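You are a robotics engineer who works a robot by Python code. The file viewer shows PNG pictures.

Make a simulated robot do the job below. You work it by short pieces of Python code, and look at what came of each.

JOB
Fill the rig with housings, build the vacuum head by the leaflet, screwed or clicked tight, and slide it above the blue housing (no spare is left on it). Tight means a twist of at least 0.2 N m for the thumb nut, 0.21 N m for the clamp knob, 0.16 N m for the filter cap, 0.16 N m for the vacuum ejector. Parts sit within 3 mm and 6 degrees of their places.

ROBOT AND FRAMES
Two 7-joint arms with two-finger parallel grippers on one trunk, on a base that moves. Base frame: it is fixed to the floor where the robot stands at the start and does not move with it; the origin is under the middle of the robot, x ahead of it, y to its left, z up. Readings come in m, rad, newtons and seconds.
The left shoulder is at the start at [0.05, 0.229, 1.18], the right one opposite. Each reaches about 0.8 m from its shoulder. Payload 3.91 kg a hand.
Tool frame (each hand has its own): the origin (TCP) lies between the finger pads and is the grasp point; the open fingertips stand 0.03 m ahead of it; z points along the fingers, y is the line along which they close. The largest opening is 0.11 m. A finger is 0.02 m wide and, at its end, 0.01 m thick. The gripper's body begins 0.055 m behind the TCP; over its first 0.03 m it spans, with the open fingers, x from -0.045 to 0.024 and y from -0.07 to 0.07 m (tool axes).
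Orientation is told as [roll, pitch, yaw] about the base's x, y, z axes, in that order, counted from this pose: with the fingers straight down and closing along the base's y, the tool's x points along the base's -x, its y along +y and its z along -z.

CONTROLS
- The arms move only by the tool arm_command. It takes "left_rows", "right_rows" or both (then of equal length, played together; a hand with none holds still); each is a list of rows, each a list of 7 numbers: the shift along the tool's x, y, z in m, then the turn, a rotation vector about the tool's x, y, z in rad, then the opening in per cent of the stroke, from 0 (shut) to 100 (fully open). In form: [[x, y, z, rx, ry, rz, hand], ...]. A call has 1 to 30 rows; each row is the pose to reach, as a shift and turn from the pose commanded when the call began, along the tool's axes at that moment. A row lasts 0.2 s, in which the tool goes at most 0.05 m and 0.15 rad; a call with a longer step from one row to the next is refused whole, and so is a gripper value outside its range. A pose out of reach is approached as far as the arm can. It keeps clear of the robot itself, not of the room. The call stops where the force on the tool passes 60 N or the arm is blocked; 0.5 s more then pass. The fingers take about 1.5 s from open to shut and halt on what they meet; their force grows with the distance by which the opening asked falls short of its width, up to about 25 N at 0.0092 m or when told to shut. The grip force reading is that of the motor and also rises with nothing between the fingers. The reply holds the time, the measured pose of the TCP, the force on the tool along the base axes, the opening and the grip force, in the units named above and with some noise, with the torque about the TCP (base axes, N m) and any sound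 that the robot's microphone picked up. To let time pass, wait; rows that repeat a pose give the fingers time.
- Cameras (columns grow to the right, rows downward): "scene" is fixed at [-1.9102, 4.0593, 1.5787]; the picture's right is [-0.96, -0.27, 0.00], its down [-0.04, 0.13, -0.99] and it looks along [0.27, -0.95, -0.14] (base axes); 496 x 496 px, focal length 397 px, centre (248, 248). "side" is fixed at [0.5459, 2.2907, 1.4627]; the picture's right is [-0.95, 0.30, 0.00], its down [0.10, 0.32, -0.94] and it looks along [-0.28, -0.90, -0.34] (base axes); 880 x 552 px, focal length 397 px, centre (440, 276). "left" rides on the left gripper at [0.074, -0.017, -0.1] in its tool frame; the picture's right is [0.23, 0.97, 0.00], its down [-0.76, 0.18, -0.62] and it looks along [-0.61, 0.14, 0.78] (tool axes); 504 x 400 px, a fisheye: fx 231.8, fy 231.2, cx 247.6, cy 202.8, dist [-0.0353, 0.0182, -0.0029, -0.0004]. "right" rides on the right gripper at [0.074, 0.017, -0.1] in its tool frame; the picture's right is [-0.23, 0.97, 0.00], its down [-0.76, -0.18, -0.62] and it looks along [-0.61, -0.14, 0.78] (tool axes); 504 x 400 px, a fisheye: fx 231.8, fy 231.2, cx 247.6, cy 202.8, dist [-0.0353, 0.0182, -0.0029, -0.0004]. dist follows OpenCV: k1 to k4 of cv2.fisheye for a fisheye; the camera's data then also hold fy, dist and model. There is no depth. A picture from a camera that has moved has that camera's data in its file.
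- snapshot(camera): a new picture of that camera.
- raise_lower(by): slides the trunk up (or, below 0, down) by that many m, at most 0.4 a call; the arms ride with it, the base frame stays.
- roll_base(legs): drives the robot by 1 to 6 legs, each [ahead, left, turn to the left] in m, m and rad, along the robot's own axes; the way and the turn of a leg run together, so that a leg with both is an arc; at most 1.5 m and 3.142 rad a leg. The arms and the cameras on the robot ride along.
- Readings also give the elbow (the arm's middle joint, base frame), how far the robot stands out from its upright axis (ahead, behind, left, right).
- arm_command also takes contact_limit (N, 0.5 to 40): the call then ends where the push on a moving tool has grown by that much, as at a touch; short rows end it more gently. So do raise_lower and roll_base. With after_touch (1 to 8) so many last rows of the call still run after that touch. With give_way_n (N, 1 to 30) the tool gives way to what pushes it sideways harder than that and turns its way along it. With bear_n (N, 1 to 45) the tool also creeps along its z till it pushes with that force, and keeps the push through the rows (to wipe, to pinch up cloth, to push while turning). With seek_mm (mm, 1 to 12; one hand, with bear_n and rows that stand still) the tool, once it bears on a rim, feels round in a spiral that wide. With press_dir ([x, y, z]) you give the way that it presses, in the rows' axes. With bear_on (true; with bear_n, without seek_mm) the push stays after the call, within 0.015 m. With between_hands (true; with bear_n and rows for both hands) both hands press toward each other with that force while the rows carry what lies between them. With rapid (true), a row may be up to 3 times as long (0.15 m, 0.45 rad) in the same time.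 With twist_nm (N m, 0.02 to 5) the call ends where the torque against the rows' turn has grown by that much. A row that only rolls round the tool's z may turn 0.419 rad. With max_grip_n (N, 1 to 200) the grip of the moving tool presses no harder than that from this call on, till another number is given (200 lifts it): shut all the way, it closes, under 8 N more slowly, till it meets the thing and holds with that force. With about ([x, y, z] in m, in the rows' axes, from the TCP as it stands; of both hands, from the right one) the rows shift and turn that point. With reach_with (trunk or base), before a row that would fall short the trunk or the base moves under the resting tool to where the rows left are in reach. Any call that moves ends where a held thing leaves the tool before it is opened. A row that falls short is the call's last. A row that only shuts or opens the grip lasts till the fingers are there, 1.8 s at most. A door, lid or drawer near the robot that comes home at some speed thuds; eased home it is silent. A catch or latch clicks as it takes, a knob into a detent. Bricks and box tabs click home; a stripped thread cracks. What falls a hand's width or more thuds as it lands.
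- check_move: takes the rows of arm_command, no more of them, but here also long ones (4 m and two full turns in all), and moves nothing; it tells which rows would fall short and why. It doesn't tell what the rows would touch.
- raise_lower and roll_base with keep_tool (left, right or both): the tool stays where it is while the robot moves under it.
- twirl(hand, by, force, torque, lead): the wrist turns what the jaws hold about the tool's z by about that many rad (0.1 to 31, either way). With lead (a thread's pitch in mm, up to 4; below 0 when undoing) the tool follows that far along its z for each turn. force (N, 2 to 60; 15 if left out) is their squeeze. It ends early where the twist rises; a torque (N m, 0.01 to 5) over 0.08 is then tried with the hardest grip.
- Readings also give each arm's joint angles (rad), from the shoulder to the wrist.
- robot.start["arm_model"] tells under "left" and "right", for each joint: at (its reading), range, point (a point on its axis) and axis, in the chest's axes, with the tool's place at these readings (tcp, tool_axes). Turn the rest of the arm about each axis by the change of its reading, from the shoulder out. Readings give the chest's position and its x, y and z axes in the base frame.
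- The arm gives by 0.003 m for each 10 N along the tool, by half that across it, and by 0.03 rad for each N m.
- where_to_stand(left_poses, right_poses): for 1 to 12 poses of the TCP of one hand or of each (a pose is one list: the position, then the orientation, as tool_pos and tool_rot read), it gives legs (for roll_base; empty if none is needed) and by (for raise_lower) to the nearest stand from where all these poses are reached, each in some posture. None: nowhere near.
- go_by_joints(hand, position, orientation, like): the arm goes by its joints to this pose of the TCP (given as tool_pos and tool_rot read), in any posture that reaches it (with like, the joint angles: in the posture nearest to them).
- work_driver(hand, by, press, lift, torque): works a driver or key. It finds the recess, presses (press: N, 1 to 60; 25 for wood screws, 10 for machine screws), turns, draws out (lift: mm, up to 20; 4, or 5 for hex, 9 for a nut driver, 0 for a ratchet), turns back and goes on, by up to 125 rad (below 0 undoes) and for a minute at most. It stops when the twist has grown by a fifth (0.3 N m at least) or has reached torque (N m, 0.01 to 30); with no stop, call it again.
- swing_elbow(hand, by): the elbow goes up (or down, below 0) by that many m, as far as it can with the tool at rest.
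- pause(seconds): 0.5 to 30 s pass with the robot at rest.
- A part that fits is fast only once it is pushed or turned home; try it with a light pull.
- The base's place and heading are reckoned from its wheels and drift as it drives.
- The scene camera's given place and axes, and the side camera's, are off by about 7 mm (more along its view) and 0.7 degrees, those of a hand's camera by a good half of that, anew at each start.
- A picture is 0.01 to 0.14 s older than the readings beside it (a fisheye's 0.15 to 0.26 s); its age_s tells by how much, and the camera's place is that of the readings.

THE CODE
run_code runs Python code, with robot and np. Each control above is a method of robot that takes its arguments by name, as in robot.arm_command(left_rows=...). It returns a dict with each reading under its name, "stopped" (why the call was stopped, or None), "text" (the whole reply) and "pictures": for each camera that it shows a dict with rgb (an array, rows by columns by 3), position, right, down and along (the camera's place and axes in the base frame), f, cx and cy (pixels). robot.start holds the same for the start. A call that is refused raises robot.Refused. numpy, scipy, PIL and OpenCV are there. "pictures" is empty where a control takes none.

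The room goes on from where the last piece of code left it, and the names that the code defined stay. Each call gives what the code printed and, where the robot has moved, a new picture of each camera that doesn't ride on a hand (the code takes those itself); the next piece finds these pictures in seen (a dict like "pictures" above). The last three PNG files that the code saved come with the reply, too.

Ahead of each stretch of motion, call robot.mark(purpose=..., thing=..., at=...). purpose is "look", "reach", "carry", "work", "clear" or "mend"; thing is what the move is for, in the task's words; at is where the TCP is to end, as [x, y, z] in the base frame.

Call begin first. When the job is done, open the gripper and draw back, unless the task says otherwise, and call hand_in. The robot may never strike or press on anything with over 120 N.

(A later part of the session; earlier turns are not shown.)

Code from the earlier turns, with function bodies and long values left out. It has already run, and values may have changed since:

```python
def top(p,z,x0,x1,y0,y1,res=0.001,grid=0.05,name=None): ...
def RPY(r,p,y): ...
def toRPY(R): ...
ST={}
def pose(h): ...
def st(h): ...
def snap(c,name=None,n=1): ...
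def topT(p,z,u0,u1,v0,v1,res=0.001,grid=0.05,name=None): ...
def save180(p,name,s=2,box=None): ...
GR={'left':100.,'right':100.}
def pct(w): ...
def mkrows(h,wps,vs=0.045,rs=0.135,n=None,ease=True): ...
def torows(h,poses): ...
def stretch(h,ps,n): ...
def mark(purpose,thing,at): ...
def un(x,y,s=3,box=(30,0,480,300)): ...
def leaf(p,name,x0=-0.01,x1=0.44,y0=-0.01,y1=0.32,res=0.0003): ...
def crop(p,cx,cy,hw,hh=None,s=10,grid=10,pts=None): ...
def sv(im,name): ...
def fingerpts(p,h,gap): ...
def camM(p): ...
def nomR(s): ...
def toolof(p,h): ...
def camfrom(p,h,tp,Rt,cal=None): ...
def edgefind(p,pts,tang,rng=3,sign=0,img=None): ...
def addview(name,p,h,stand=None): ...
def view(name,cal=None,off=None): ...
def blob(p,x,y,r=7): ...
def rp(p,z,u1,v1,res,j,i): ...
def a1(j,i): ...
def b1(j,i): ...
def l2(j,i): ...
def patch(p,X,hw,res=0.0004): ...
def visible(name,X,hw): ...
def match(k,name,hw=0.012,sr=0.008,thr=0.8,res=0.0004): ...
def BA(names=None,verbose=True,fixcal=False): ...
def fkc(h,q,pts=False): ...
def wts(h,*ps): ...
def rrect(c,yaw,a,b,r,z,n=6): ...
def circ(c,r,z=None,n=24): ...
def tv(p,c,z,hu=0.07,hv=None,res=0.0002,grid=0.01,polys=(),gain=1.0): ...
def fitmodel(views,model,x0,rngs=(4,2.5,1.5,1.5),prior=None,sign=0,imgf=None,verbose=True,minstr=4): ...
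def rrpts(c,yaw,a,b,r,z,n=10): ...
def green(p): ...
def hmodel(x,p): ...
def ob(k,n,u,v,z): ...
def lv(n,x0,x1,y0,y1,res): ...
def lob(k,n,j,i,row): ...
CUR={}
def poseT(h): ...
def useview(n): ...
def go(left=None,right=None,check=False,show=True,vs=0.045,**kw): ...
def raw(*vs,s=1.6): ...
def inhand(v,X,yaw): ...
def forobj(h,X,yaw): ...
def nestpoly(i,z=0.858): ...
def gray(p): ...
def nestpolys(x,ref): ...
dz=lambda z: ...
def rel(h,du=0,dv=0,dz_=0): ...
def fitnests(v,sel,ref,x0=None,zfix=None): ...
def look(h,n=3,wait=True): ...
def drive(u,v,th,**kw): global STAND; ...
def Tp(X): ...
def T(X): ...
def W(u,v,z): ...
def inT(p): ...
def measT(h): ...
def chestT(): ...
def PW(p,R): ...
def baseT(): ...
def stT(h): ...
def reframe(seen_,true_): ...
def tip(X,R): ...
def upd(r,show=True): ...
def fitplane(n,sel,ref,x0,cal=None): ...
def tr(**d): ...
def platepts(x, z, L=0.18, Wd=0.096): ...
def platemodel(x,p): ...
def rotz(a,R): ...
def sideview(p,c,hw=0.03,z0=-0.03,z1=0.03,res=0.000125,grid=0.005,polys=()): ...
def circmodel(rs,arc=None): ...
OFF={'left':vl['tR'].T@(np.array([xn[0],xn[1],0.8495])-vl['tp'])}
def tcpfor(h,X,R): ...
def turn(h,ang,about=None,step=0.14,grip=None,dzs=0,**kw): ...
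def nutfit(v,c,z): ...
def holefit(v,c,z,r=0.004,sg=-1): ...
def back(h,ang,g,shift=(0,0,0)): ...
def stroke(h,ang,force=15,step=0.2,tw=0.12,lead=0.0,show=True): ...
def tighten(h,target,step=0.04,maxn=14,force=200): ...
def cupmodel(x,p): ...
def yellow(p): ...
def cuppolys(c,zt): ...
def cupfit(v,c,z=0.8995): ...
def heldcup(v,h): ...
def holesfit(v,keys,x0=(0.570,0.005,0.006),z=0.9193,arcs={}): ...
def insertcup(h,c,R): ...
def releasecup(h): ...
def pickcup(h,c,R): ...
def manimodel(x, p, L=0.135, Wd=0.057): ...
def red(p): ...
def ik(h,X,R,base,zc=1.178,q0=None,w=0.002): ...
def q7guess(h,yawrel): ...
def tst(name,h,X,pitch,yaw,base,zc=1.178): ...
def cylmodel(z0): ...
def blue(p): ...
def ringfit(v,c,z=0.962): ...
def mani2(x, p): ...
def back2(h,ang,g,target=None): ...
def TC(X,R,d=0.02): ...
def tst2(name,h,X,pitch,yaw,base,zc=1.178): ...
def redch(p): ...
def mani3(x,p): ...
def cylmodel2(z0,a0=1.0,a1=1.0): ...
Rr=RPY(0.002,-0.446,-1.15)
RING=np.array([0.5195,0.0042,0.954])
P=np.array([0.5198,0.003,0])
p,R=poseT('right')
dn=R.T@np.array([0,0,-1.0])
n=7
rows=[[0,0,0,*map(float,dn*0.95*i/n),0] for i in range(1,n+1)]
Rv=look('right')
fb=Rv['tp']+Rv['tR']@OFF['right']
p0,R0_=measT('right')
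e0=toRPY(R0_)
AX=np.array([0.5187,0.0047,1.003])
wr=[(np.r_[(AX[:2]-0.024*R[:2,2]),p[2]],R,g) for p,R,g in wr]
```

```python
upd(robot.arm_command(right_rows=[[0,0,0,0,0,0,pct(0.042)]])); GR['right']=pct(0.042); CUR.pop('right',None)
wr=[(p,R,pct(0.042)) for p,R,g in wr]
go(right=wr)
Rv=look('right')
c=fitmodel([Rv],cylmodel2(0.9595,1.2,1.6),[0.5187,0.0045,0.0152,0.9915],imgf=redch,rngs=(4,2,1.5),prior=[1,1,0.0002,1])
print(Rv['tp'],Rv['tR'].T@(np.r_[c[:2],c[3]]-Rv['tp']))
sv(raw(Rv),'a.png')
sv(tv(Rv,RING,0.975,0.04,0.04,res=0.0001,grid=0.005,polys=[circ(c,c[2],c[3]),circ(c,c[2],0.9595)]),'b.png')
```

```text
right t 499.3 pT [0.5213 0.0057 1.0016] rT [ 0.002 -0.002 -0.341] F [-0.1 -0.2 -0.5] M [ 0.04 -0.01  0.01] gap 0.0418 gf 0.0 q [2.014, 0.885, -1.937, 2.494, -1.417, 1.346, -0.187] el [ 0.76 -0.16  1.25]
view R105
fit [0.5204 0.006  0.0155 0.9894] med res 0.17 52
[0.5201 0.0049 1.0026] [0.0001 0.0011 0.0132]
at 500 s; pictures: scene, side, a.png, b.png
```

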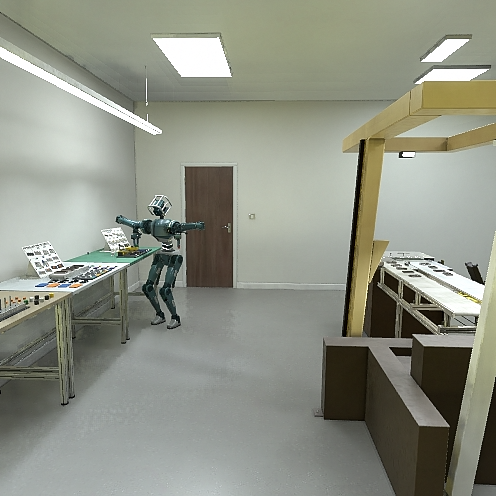

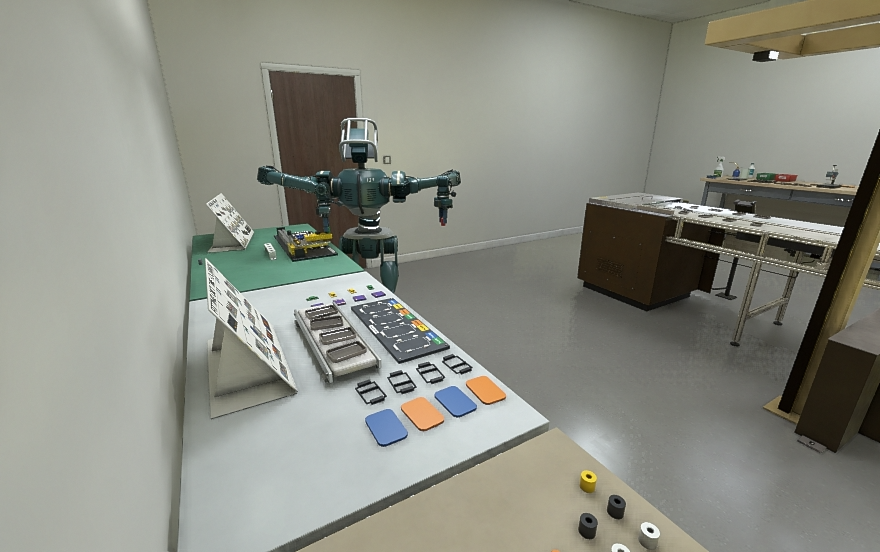

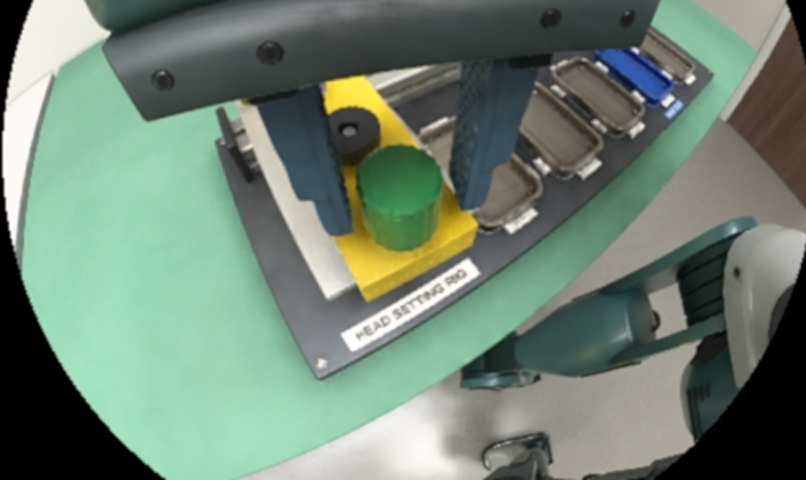

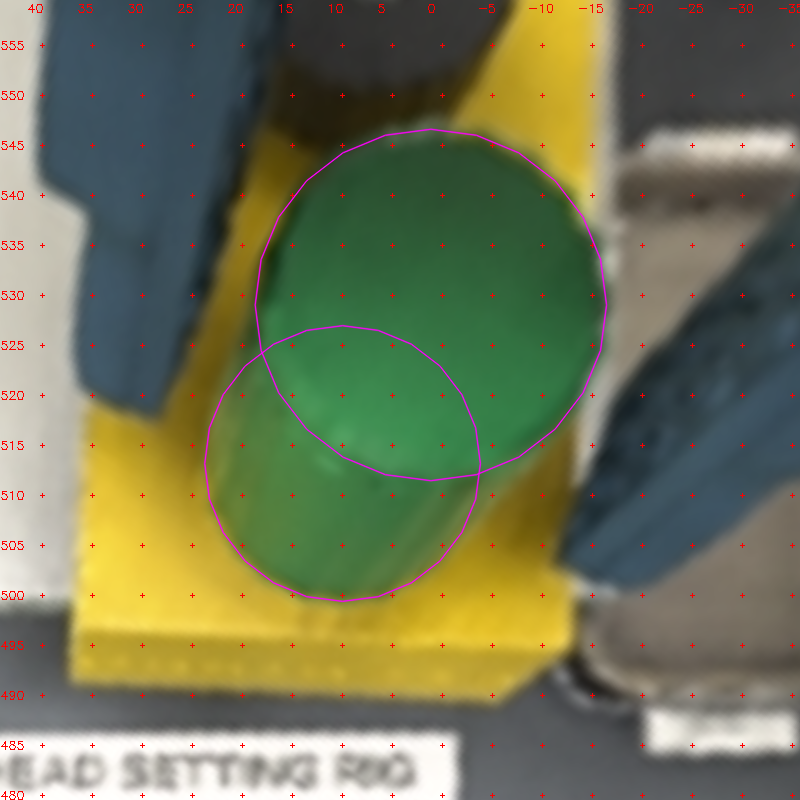

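```python
mark('work','filter cap',(0.52,0.005,1.001))
upd(robot.arm_command(right_rows=[[0,0.001,0,0,0,0,pct(0.037)]])); GR['right']=pct(0.037); CUR.pop('right',None)
for i in range(3):
    r,d=stroke('right',3.0,force=15,step=0.22,tw=0.1,lead=0.0012)
    print(ST['right_joint angles'])
    if r['stopped'] or d<2.8: break
    F=measT('right')[1].T@T(ST['right_ft_force'])
    sh=(float(np.clip(F[0]*0.0004,-.002,.002)),float(np.clip(F[1]*0.0004,-.002,.002)),0) if np.hypot(F[0],F[1])>2.5 else (0,0,0)
    if i<2: back('right',3.0,pct(0.040),sh); print('start',measT('right')[0],sh)
Rv=look('right',wait=bool(not r['stopped'])); sv(raw(Rv),'a.png')
```

```text
stroke t 504.8 turned 3.00 p [0.5185 0.0065 1.0021] F0 [ 0.9 -1.   0.1] F [-6.1  1.9 -0.4] Mz 0.02 gap 0.0295 elz 1.2815
[2.14, 0.846, -2.072, 2.492, -1.386, 1.244, 2.803]
start [0.5181 0.0062 1.002 ] (-0.002, -0.00022221980502476956, 0)
stroke t 511.9 turned 3.01 p [0.5206 0.0047 1.0007] F0 [-0.4  0.6 -0.9] F [ 5.8 -0.6  1.7] Mz 0.01 gap 0.0301 elz 1.2836
[2.136, 0.841, -2.07, 2.492, -1.391, 1.253, 2.806]
start [0.5205 0.0048 1.0002] (0.002, -0.000266535881482104, 0)
stroke t 519.2 turned 3.00 p [0.5183 0.0065 0.9991] F0 [-0.2  0.5  0.4] F [-5.5  2.5  0.1] Mz 0.02 gap 0.0302 elz 1.2796
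[2.121, 0.848, -2.068, 2.494, -1.403, 1.246, 2.803]
view R106
at 520 s; pictures: scene, side, a.png
```

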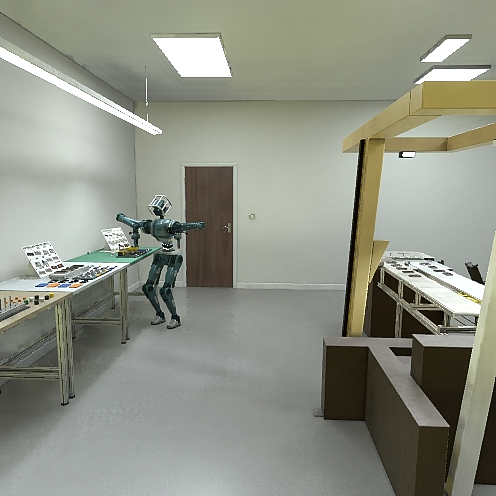

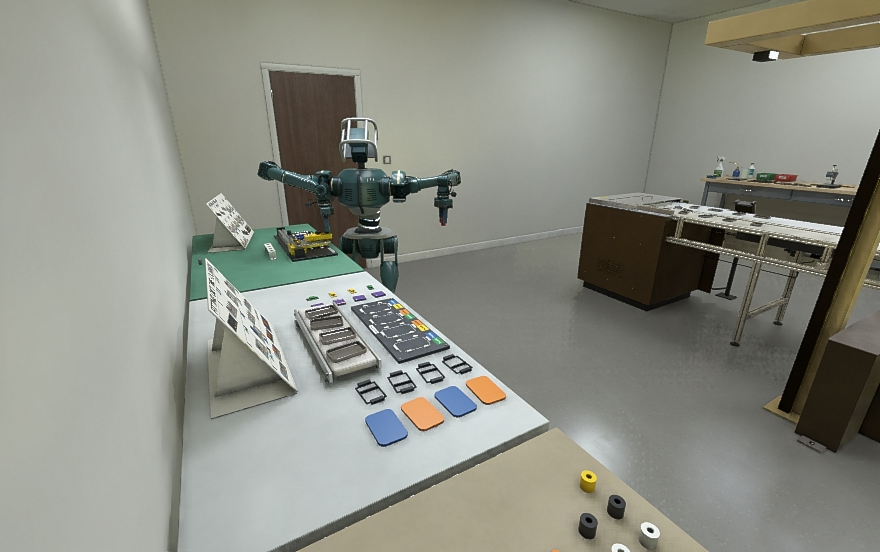

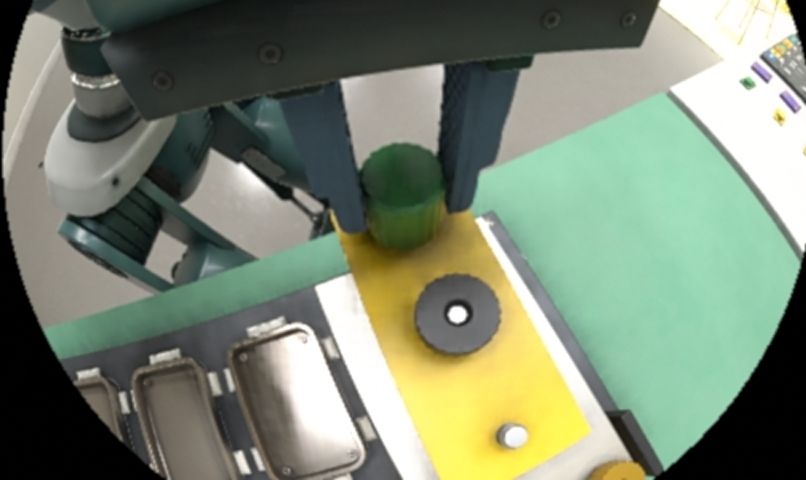

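```python
sh=(-0.001,0,-0.0005)
for i in range(4):
    back('right',3.0,pct(0.039),sh); print('start',measT('right')[0],sh)
    r,d=stroke('right',3.0,force=15,step=0.22,tw=0.1,lead=0.0006)
    if r['stopped'] or d<2.8: break
    F=measT('right')[1].T@T(ST['right_ft_force'])
    sh=(float(np.clip(F[0]*0.00016,-.001,.001)),float(np.clip(F[1]*0.00016,-.001,.001)),0) if np.hypot(F[0],F[1])>2.5 else (0,0,0)
Rv=look('right',wait=bool(not r['stopped'])); sv(raw(Rv),'a.png'); stT('right')
```

```text
start [0.5197 0.0062 1.0009] (-0.001, 0, -0.0005)
stroke t 526.9 turned 3.00 p [0.5206 0.0057 0.9995] F0 [ 0.6 -0.1 -0.5] F [-2.2  0.2  0.5] Mz 0.03 gap 0.03 elz 1.2821
start [0.5198 0.0066 1.0014] (0, 0, 0)
stroke t 533.7 turned 3.00 p [0.5188 0.0054 0.9997] F0 [0.  0.2 0.4] F [-3.9  0.8  0.1] Mz 0.05 gap 0.0298 elz 1.2751
start [0.5204 0.0059 1.0026] (-0.0006401818015987951, 1.5212075364683874e-06, 0)
STOPPED: stopped in row 14 (right hand): the torque grew by the amount asked; the commanded pose is now the measured one
stroke t 540.3 turned 2.55 p [0.5191 0.0065 1.0011] F0 [-0.2 -0.4  0.1] F [-2.2 -1.   0.1] Mz -0.2 gap 0.0299 elz 1.2747
view R107
right t 540.3 pT [0.5191 0.0065 1.0011] rT [ 0.    -0.001 -2.896] F [-2.2 -1.   0.1] M [ 0.   0.  -0.2] gap 0.0299 gf 14.6 q [2.093, 0.855, -2.032, 2.489, -1.401, 1.276, 2.354] el [ 0.76 -0.16  1.27]
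at 540 s; pictures: scene, side, a.png
```

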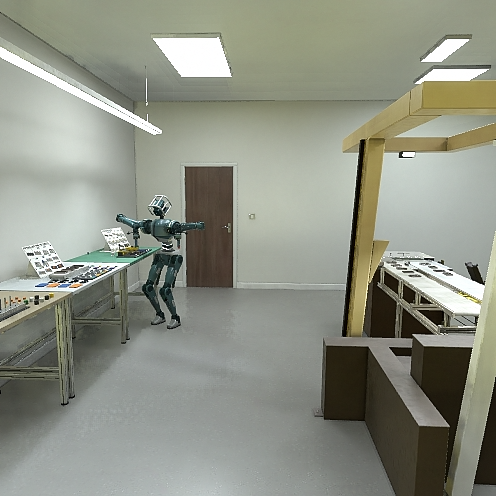

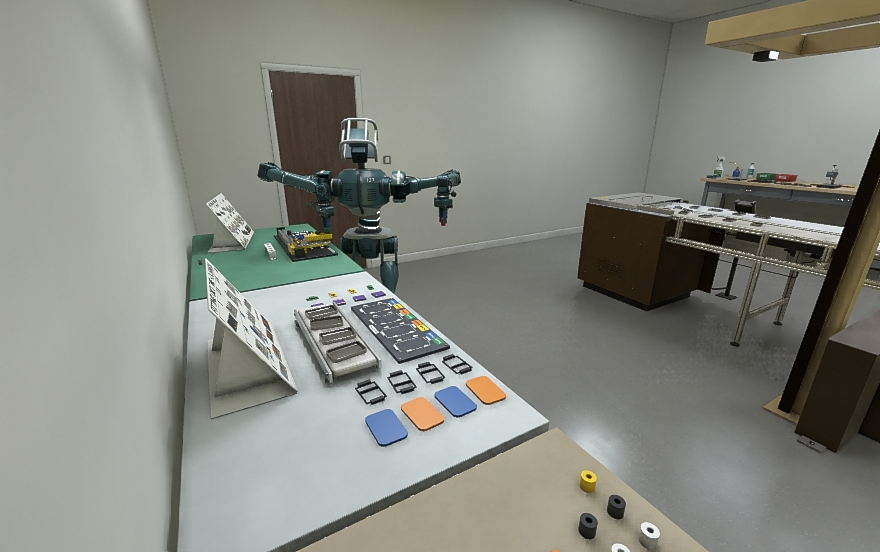

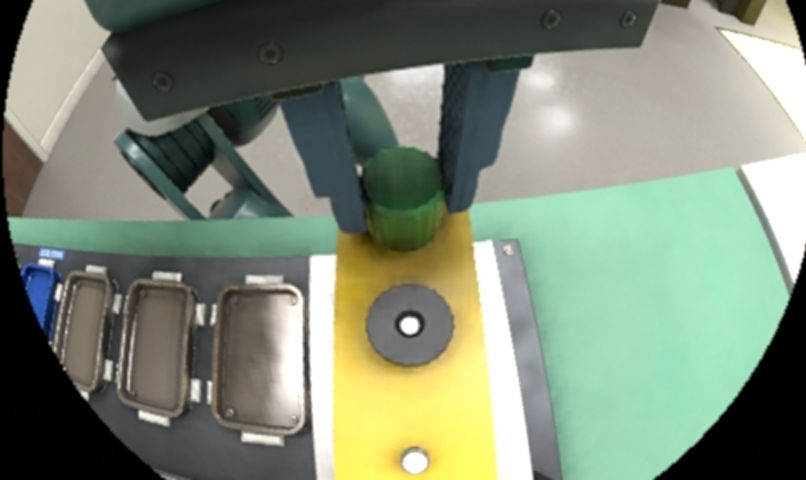

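```python
tighten('right',0.235,step=0.04,maxn=13)
```

```text
[(np.float64(0.028), 0.16), (np.float64(0.066), 0.19), (np.float64(0.106), 0.22), (np.float64(0.145), 0.25)]
right t 543.4 pT [0.5191 0.0065 1.0011] rT [-0.001 -0.004 -3.043] F [0.1 1.8 0.1] M [-0.03  0.01  0.25] gap 0.0299 gf 24.3 q [2.094, 0.857, -2.032, 2.491, -1.401, 1.274, 2.501] el [ 0.76 -0.16  1.27]
at 543 s; pictures: scene, side
```

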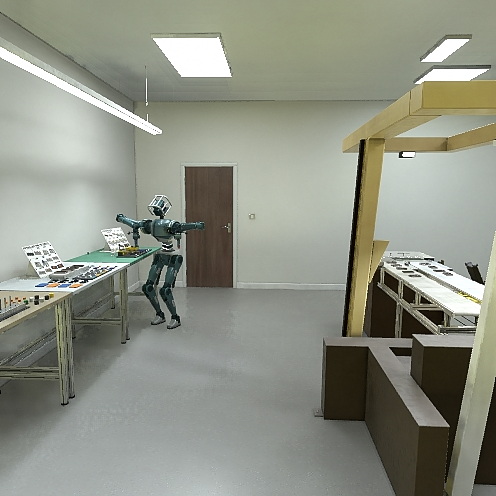

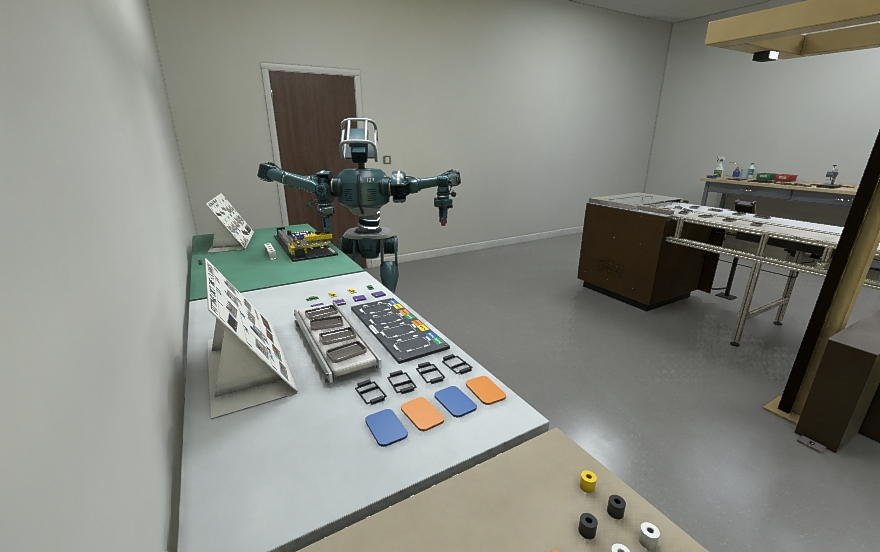

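```python
mark('clear','filter cap',(0.52,0.006,1.04))
upd(robot.arm_command(right_rows=[[0,0,0,0,0,0,pct(0.041)]])); GR['right']=pct(0.041); CUR.pop('right',None)
p,R=measT('right')
Rs=RPY(0,-0.45,0.05); S0=np.array([1.1315,-0.0968,0.871]); X=TC(S0,Rs,0.024); H=X-0.035*Rs[:,2]+dz(0.006)
wr=[(p+np.array([0.001,0.001,0.036]),R,None,0.02),(np.array([0.56,0.0,1.062]),RPY(0,-0.02,-2.55),36),(np.array([0.72,-0.04,1.07]),RPY(0,-0.15,-1.45),34),(np.array([0.93,-0.08,1.02]),RPY(0,-0.33,-0.45),32),(np.array([1.07,-0.097,0.965]),RPY(0,-0.43,-0.03),31),(H,Rs,30,0.025)]
r=go(right=wr+[(X,Rs,28)],check=True)
for base in [(0.25,-0.17,0.2),(0.25,-0.17,0.35)]:
    print(base)
    tst2('stud L','left',(0.617,0.002,0.98),0,-1.0,base)
    for y in(0.8,0.2,-0.5): tst2('stud R','right',(0.617,0.002,1.02),-0.45,y,base)
    tst2('handle','right',(0.712,0.005,0.98),0,0,base);tst2('handle','right',(0.712,-0.346,0.98),0,0,base)
if 'every row' in r['text']:
    mark('reach','silencer',X)
    go(right=wr)
    Rv=look('right')
    SI=fitmodel([Rv],cylmodel(0.8495),[1.1315,-0.0968,0.008,0.877],imgf=green,rngs=(4,2,1.5,1.5))
    sv(raw(Rv),'a.png')
    sv(np.hstack([tv(Rv,(1.145,-0.097),0.8495,0.04,0.03,res=0.0001,polys=[circ(SI,SI[2],0.8495),circ(SI,SI[2],SI[3])]),sideview(Rv,(SI[0],SI[1],0.865),0.03,-0.04,0.04,0.0001)]),'b.png')
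```

```text
31 rows: every row is in reach
(0.25, -0.17, 0.2)
  stud L   p0.00 y-1.0 [ 1.36  0.57 -1.29  1.98  1.47 -1.79  0.17] 0.0 [0.49 0.26 1.13]
  stud R   p-0.45 y0.8 [ 1.56  0.14 -1.46  1.91 -1.96  1.5  -1.97] 0.0 [ 0.65 -0.35  1.18]
  stud R   p-0.45 y0.2 [ 1.57 -0.04 -1.47  1.79 -1.99  1.77 -1.38] 0.0 [ 0.64 -0.29  1.18]
  stud R   p-0.45 y-0.5 [ 1.59 -0.21 -1.49  1.51 -1.87  1.98 -0.8 ] 0.0 [ 0.62 -0.24  1.19]
  handle   p0.00 y0.0 [ 1.51 -0.06 -1.43  1.14 -1.69  1.68 -1.75] 0.0 [ 0.64 -0.29  1.16]
  handle   p0.00 y0.0 [ 1.47  1.05 -1.4   1.97 -1.59  1.66 -2.03] 0.0 [ 0.56 -0.61  1.16]
(0.25, -0.17, 0.35)
  stud L   p0.00 y-1.0 [ 1.37  0.37 -1.31  1.83  1.44 -1.8   0.07] 0.0 [0.46 0.25 1.13]
  stud R   p-0.45 y0.8 [ 1.55  0.3  -1.44  2.04 -1.97  1.56 -1.87] 0.0 [ 0.68 -0.33  1.17]
  stud R   p-0.45 y0.2 [ 1.56  0.12 -1.46  1.91 -1.98  1.83 -1.28] 0.0 [ 0.67 -0.28  1.18]
  stud R   p-0.45 y-0.5 [ 1.62 -0.04 -1.52  1.64 -1.79  1.98 -0.67] 0.0 [ 0.65 -0.23  1.2 ]
  handle   p0.00 y0.0 [ 1.5   0.17 -1.42  1.34 -1.67  1.68 -1.62] 0.0 [ 0.68 -0.29  1.16]
  handle   p0.00 y0.0 [ 1.48  1.31 -1.42  2.1  -1.56  1.63 -2.  ] 0.0 [ 0.57 -0.61  1.17]
right t 550.4 pT [ 1.1055 -0.1003  0.9294] rT [-0.001 -0.454  0.052] F [ 0.3 -1.1  0.2] M [ 0.01 -0.02 -0.03] gap 0.0343 gf 0.1 q [1.679, 1.253, -2.082, 0.866, -1.58, 0.923, -2.419] el [ 0.78 -0.26  1.18]
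view R108
fit [ 1.1318 -0.0967  0.009   0.8741] med res 0.27 41
at 551 s; pictures: scene, side, a.png, b.png
```

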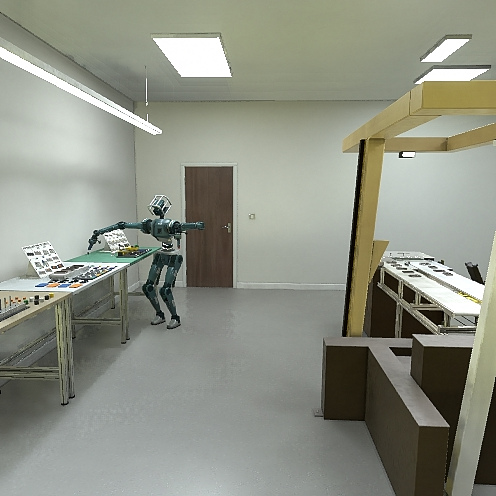

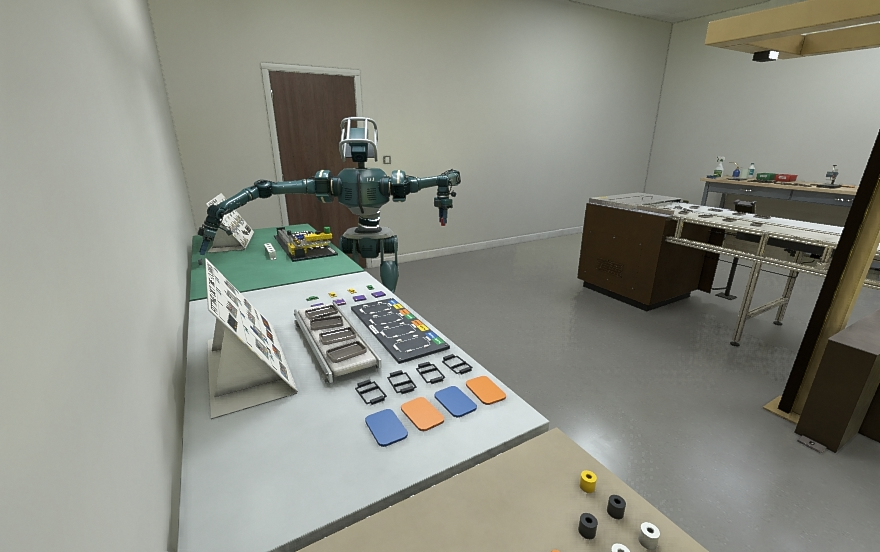

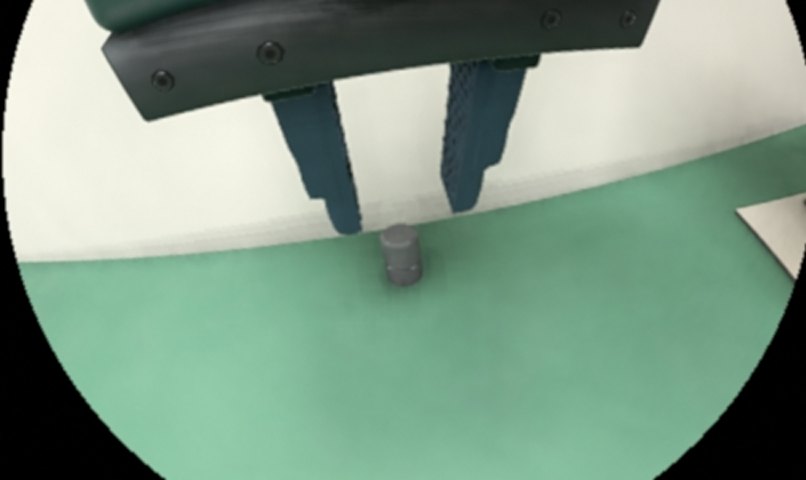

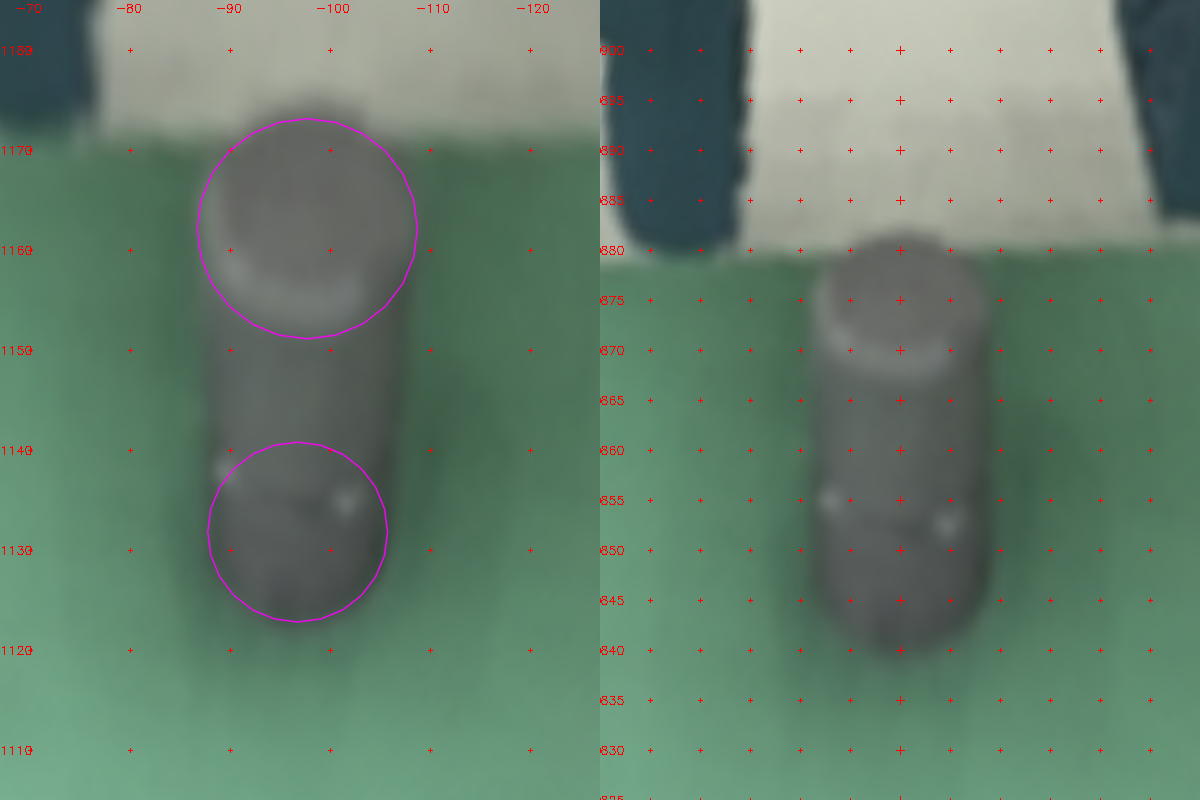

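```python
R108=Rv
X=TC((1.1318,-0.0967,0.8668),Rs,0.022)
wr=[(X-0.012*Rs[:,2]+dz(0.002),Rs,29,0.016),(X,Rs,28,0.007)]
go(right=wr,check=True)
go(right=wr)
go(right=[(None,None,0)],max_grip_n=200)
Rv=look('right',wait=False); Rsg=Rv
S3=fitmodel([Rv],cylmodel2(0.8495,1.2,0.8),[1.1318,-0.0967,0.009,0.875],imgf=green,rngs=(4,2,1.5),prior=[1,1,0.0002,1])
OFF['right']=Rv['tR'].T@(np.r_[S3[:2],0.8495]-Rv['tp']); print(OFF['right'],toRPY(Rv['tR']),Rv['tp'])
sv(raw(Rv),'a.png')
sv(tv(Rv,(1.15,-0.097),0.8495,0.045,0.03,res=0.00012,polys=[circ(S3,S3[2],0.8495),circ(S3,S3[2],S3[3])]),'b.png')
```

```text
5 rows: every row is in reach
right t 552.3 pT [ 1.124  -0.0968  0.8866] rT [-0.001 -0.448  0.045] F [ 0.2 -0.8  1.1] M [0.01 0.03 0.05] gap 0.0312 gf 0.0 q [1.45, 1.105, -2.016, 0.572, -1.365, 0.838, -2.583] el [ 0.78 -0.21  1.15]
right t 553.0 pT [ 1.1243 -0.0974  0.8859] rT [-0.001 -0.448  0.043] F [-0.7 -0.3  0.1] M [ 0.04 -0.02  0.  ] gap 0.0172 gf 24.7 q [1.447, 1.103, -2.016, 0.571, -1.363, 0.836, -2.585] el [ 0.78 -0.21  1.15]
view R109
fit [ 1.1306 -0.0977  0.008   0.875 ] med res 0.16 29
[0.0093 0.     0.037 ] [ 0.0002 -0.4492  0.0442] [ 1.123  -0.0981  0.8869]
at 553 s; pictures: scene, side, a.png, b.png
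```

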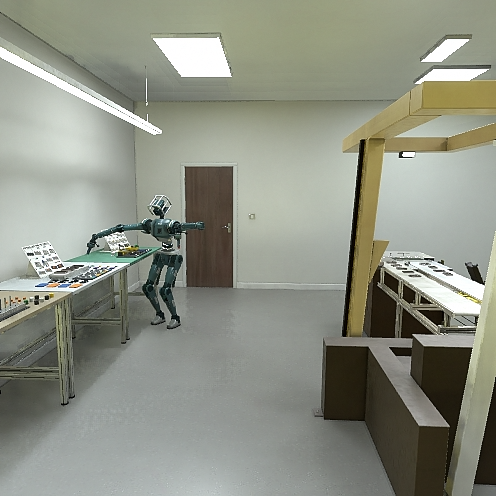

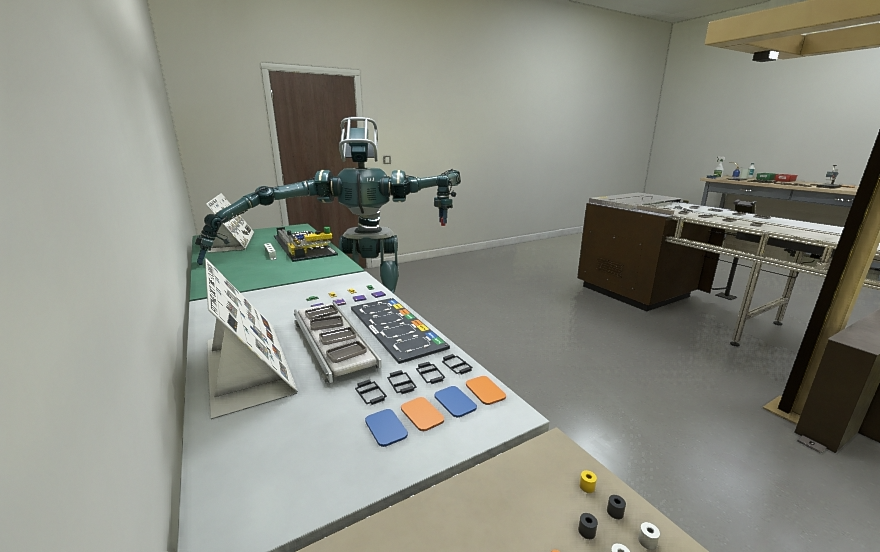

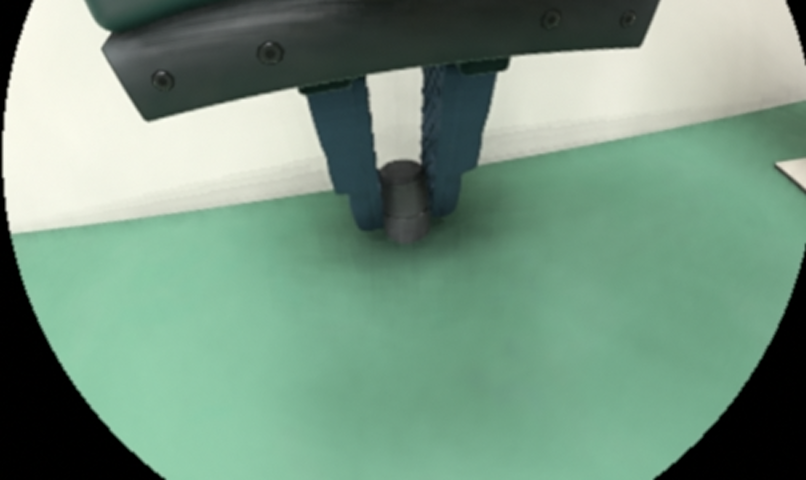

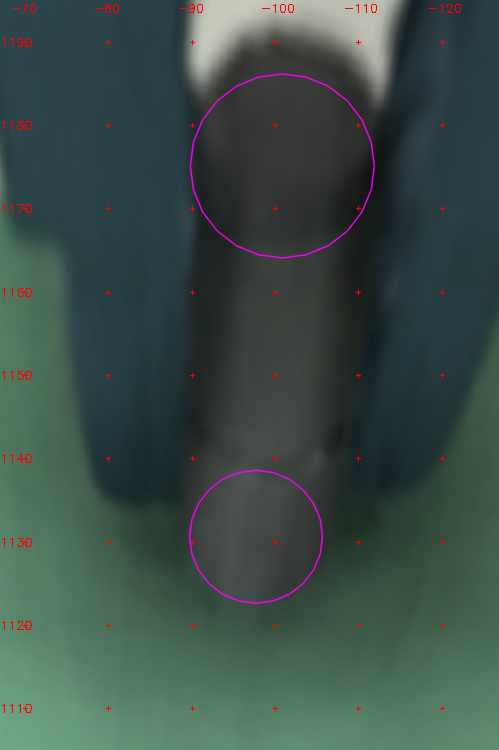

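```python
OFF['right']=np.array([0.0086,0,0.0373]); OFFS=OFF['right'].copy()
p,R=poseT('right'); Rg=RPY(0,-0.449,0.044)
Wt=np.array([0.73,-0.20,1.05])
wr=[(p+np.array([-0.008,0,0.03]),Rg,0,0.02),(np.array([1.02,-0.10,0.99]),rotz(0.05,Rg),0),(np.array([0.86,-0.14,1.04]),rotz(0.2,Rg),0),(Wt,rotz(0.4,Rg),0)]
r=go(right=wr,check=True)
if 'every row' in r['text']:
    mark('carry','silencer',Wt)
    go(right=wr)
    Ra=look('right')
    mark('carry','vacuum ejector',(0.617,0.002,1.025))
    drive(0.252,-0.168,0.3,keep_tool='right')
    Rb=look('right',wait=False)
    sv(raw(Ra,Rb),'a.png')
    sv(np.hstack([tv(Ra,(0.77,-0.11),0.888,0.06,0.11,res=0.00035,grid=0.02),tv(Rb,(0.77,-0.11),0.888,0.06,0.11,res=0.00035,grid=0.02)]),'b.png')
```

```text
13 rows: right hand would fall short: row 12, 13 (row 12: joint 4 at its end (1 is at the shoulder); short by 0.005 m and 0.0 rad; the last pose is in reach with the trunk moved by -0.1 m; with reach_with the robot looks for a place from which the rows are in reach)
at 553 s; pictures: scene, side
```

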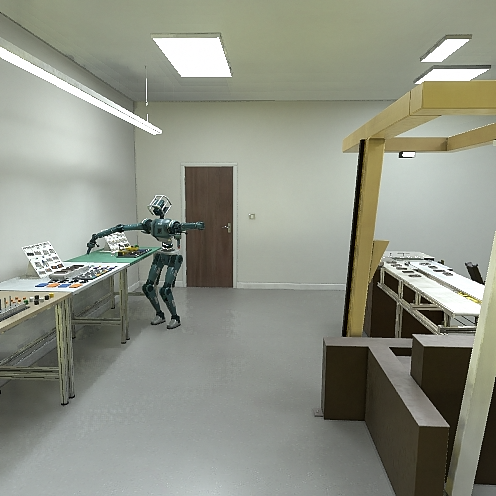

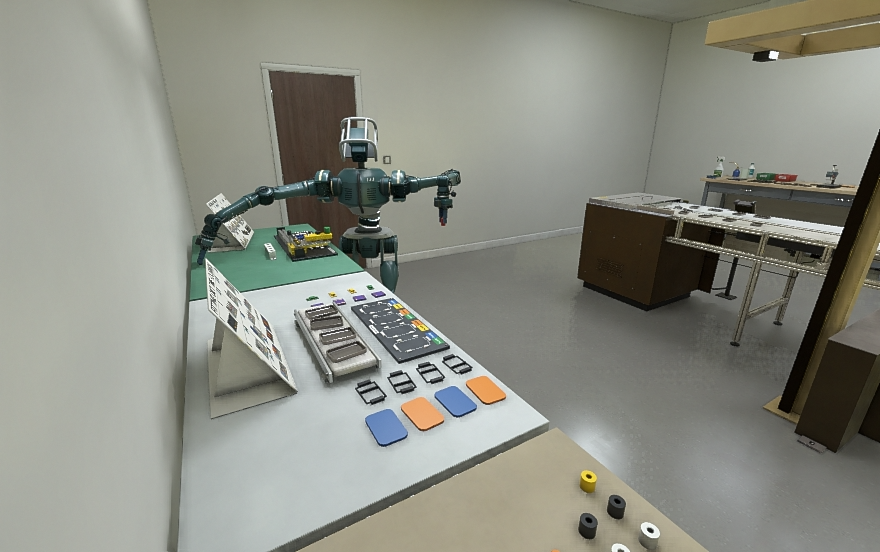

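```python
Wt=np.array([0.81,-0.18,1.04])
wr=[(p+np.array([-0.008,0,0.03]),Rg,0,0.02),(np.array([1.02,-0.10,0.99]),rotz(0.05,Rg),0),(Wt,rotz(0.35,Rg),0)]
r=go(right=wr,check=True)
if 'every row' in r['text']:
    mark('carry','silencer',Wt)
    go(right=wr)
    Ra=look('right')
    mark('carry','vacuum ejector',(0.617,0.002,1.025))
    drive(0.252,-0.168,0.3,keep_tool='right')
    Rb=look('right',wait=False)
    sv(raw(Ra,Rb),'a.png')
    sv(np.hstack([tv(Ra,(0.77,-0.11),0.888,0.06,0.11,res=0.00035,grid=0.02),tv(Rb,(0.77,-0.11),0.888,0.06,0.11,res=0.00035,grid=0.02)]),'b.png')
```

```text
11 rows: every row is in reach
right t 555.7 pT [ 0.8113 -0.1802  1.0397] rT [ 0.002 -0.452  0.394] F [0.  0.1 0.4] M [ 0.02  0.06 -0.01] gap 0.0172 gf 24.8 q [2.114, 2.185, -1.733, 2.37, -1.925, 1.684, -2.347] el [ 0.64 -0.47  1.09]
view R110
base [ 0.2533 -0.1593  0.2949] trunk [-0.391, 0.112]
left t 562.8 pT [0.3675 0.3497 1.0386] rT [-0.006  0.    -0.699] F [-0.4  0.3 -0.4] M [ 0.    0.   -0.03] gap 0.0234 gf 17.7 q [1.25, 1.923, -1.122, 2.18, 1.747, -1.63, -0.705] el [0.07 0.33 1.21]
right t 562.8 pT [ 0.8116 -0.1803  1.04  ] rT [ 0.004 -0.448  0.388] F [ 0.5  0.3 -0.2] M [-0.03  0.01  0.01] gap 0.0168 gf 25.1 q [1.932, 0.757, -1.904, 1.843, -1.726, 1.171, -2.107] el [ 0.64 -0.5   1.25]
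view R111
at 563 s; pictures: scene, side, a.png, b.png
```

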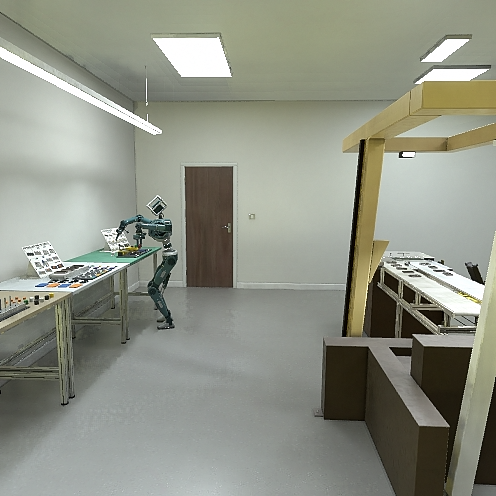

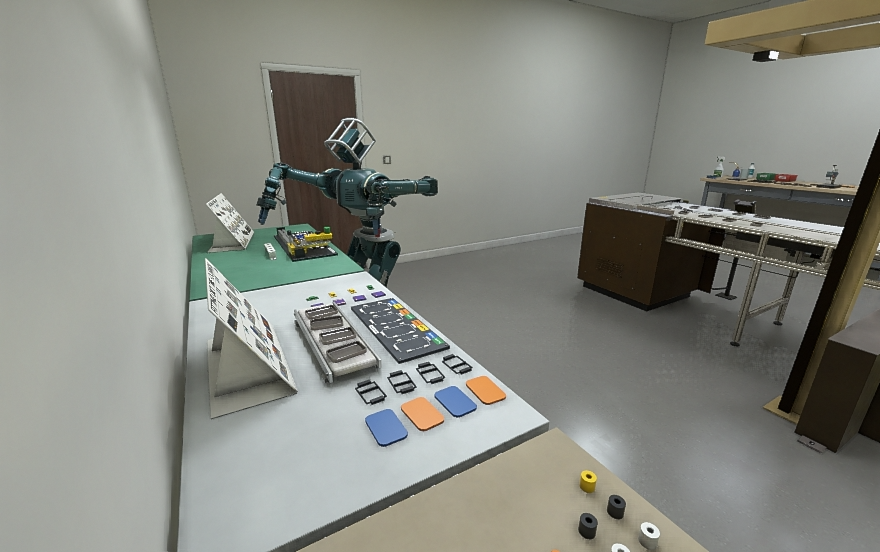

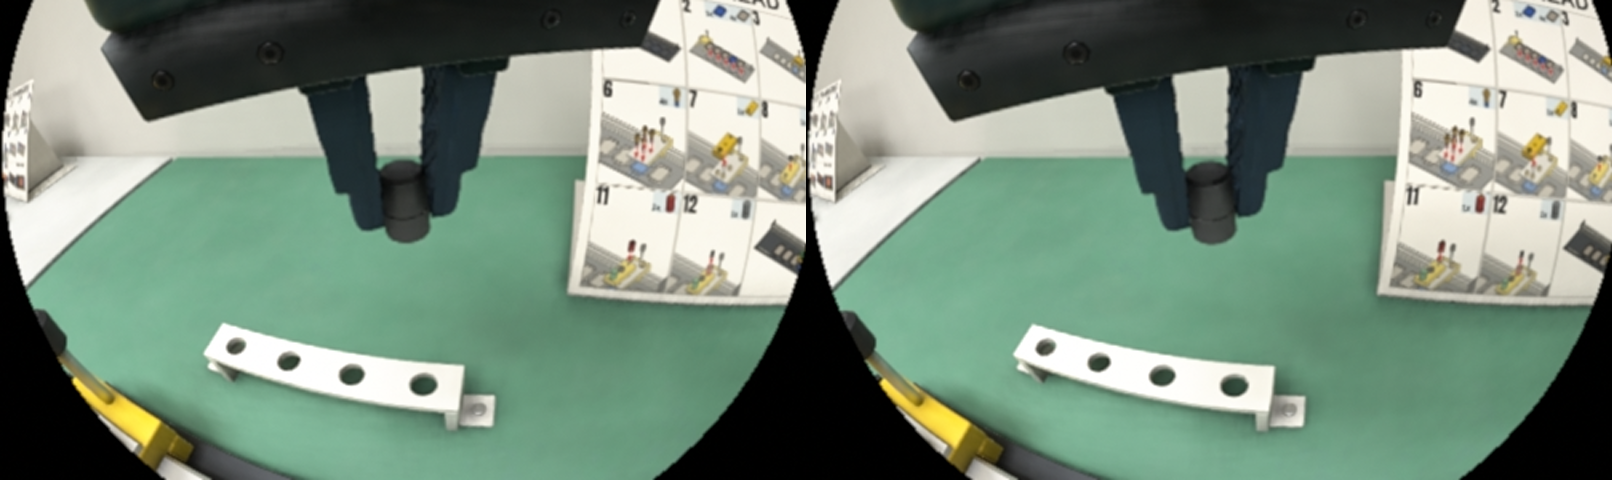

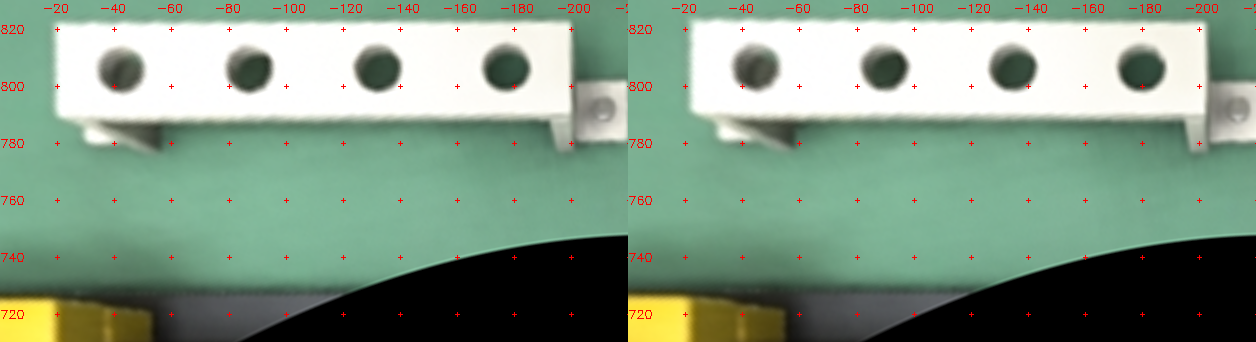

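```python
B=[holefit(Rb,c,0.888,0.0075,1)[:3] for c in[(0.806,-0.045),(0.806,-0.0895),(0.806,-0.1345),(0.806,-0.18)]]
A2=[holefit(Ra,c,0.888,0.0075,1)[:3] for c in[(0.806,-0.0425),(0.806,-0.087),(0.806,-0.132),(0.806,-0.177)]]
reframe(B,A2)
sv(crop(Rb,75,150,70,50,s=9,grid=0)[::-1,::-1],'c.png')
STUD=np.array([0.617,0.001,0.954])
Re=RPY(0,0,1.15)
H=tcpfor('left',STUD+dz(0.030),Re)-0.007*Re[:,0]; print(H)
wl=[(np.array([0.5,0.25,1.055]),RPY(0,0,-0.1),0),(np.array([0.61,0.07,1.05]),RPY(0,0,0.9),0),(H,Re,0,0.03)]
r=go(left=wl,check=True)
if 'every row' in r['text']:
    mark('carry','vacuum ejector',H)
    go(left=wl)
    L=look('left'); fb=L['tp']+L['tR']@OFF['left']; print(fb)
    sv(raw(L),'a.png')
    sv(tv(L,STUD+[-0.01,0.01,0],0.954,0.04,res=0.0001,grid=0.005,polys=[circ(fb,0.012),circ(STUD,0.0045),circ(STUD,0.0045,0.966)]),'b.png')
```

```text
fit [ 0.8066 -0.0447  0.888   1.0568] med res 0.04 40
fit [ 0.8063 -0.0896  0.888   1.0421] med res 0.09 40
fit [ 0.8065 -0.1345  0.888   1.0763] med res 0.08 40
fit [ 0.8062 -0.1795  0.888   1.0763] med res 0.12 40
fit [ 0.8057 -0.0423  0.888   1.0409] med res 0.05 40
fit [ 0.8057 -0.0871  0.888   1.0528] med res 0.07 40
fit [ 0.8062 -0.1321  0.888   1.0705] med res 0.06 40
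fit [ 0.8065 -0.177   0.888   1.0808] med res 0.06 40
reframe 0.0085 [-0.0004  0.0025] res [[-0.0, 0.0001], [-0.0, -0.0001], [0.0001, 0.0], [-0.0, -0.0001]]
[0.6204 0.0083 1.0296]
16 rows: every row is in reach
left t 566.5 pT [0.62   0.0087 1.0276] rT [ 0.004 -0.001  1.147] F [ 1.   0.4 -1.6] M [-0.03 -0.02 -0.01] gap 0.0234 gf 17.7 q [1.532, 0.45, -1.379, 1.866, 1.588, -1.752, 2.258] el [0.47 0.26 1.16]
view L112
[0.6212 0.0094 0.9828]
at 567 s; pictures: scene, side, c.png, a.png, b.png
```

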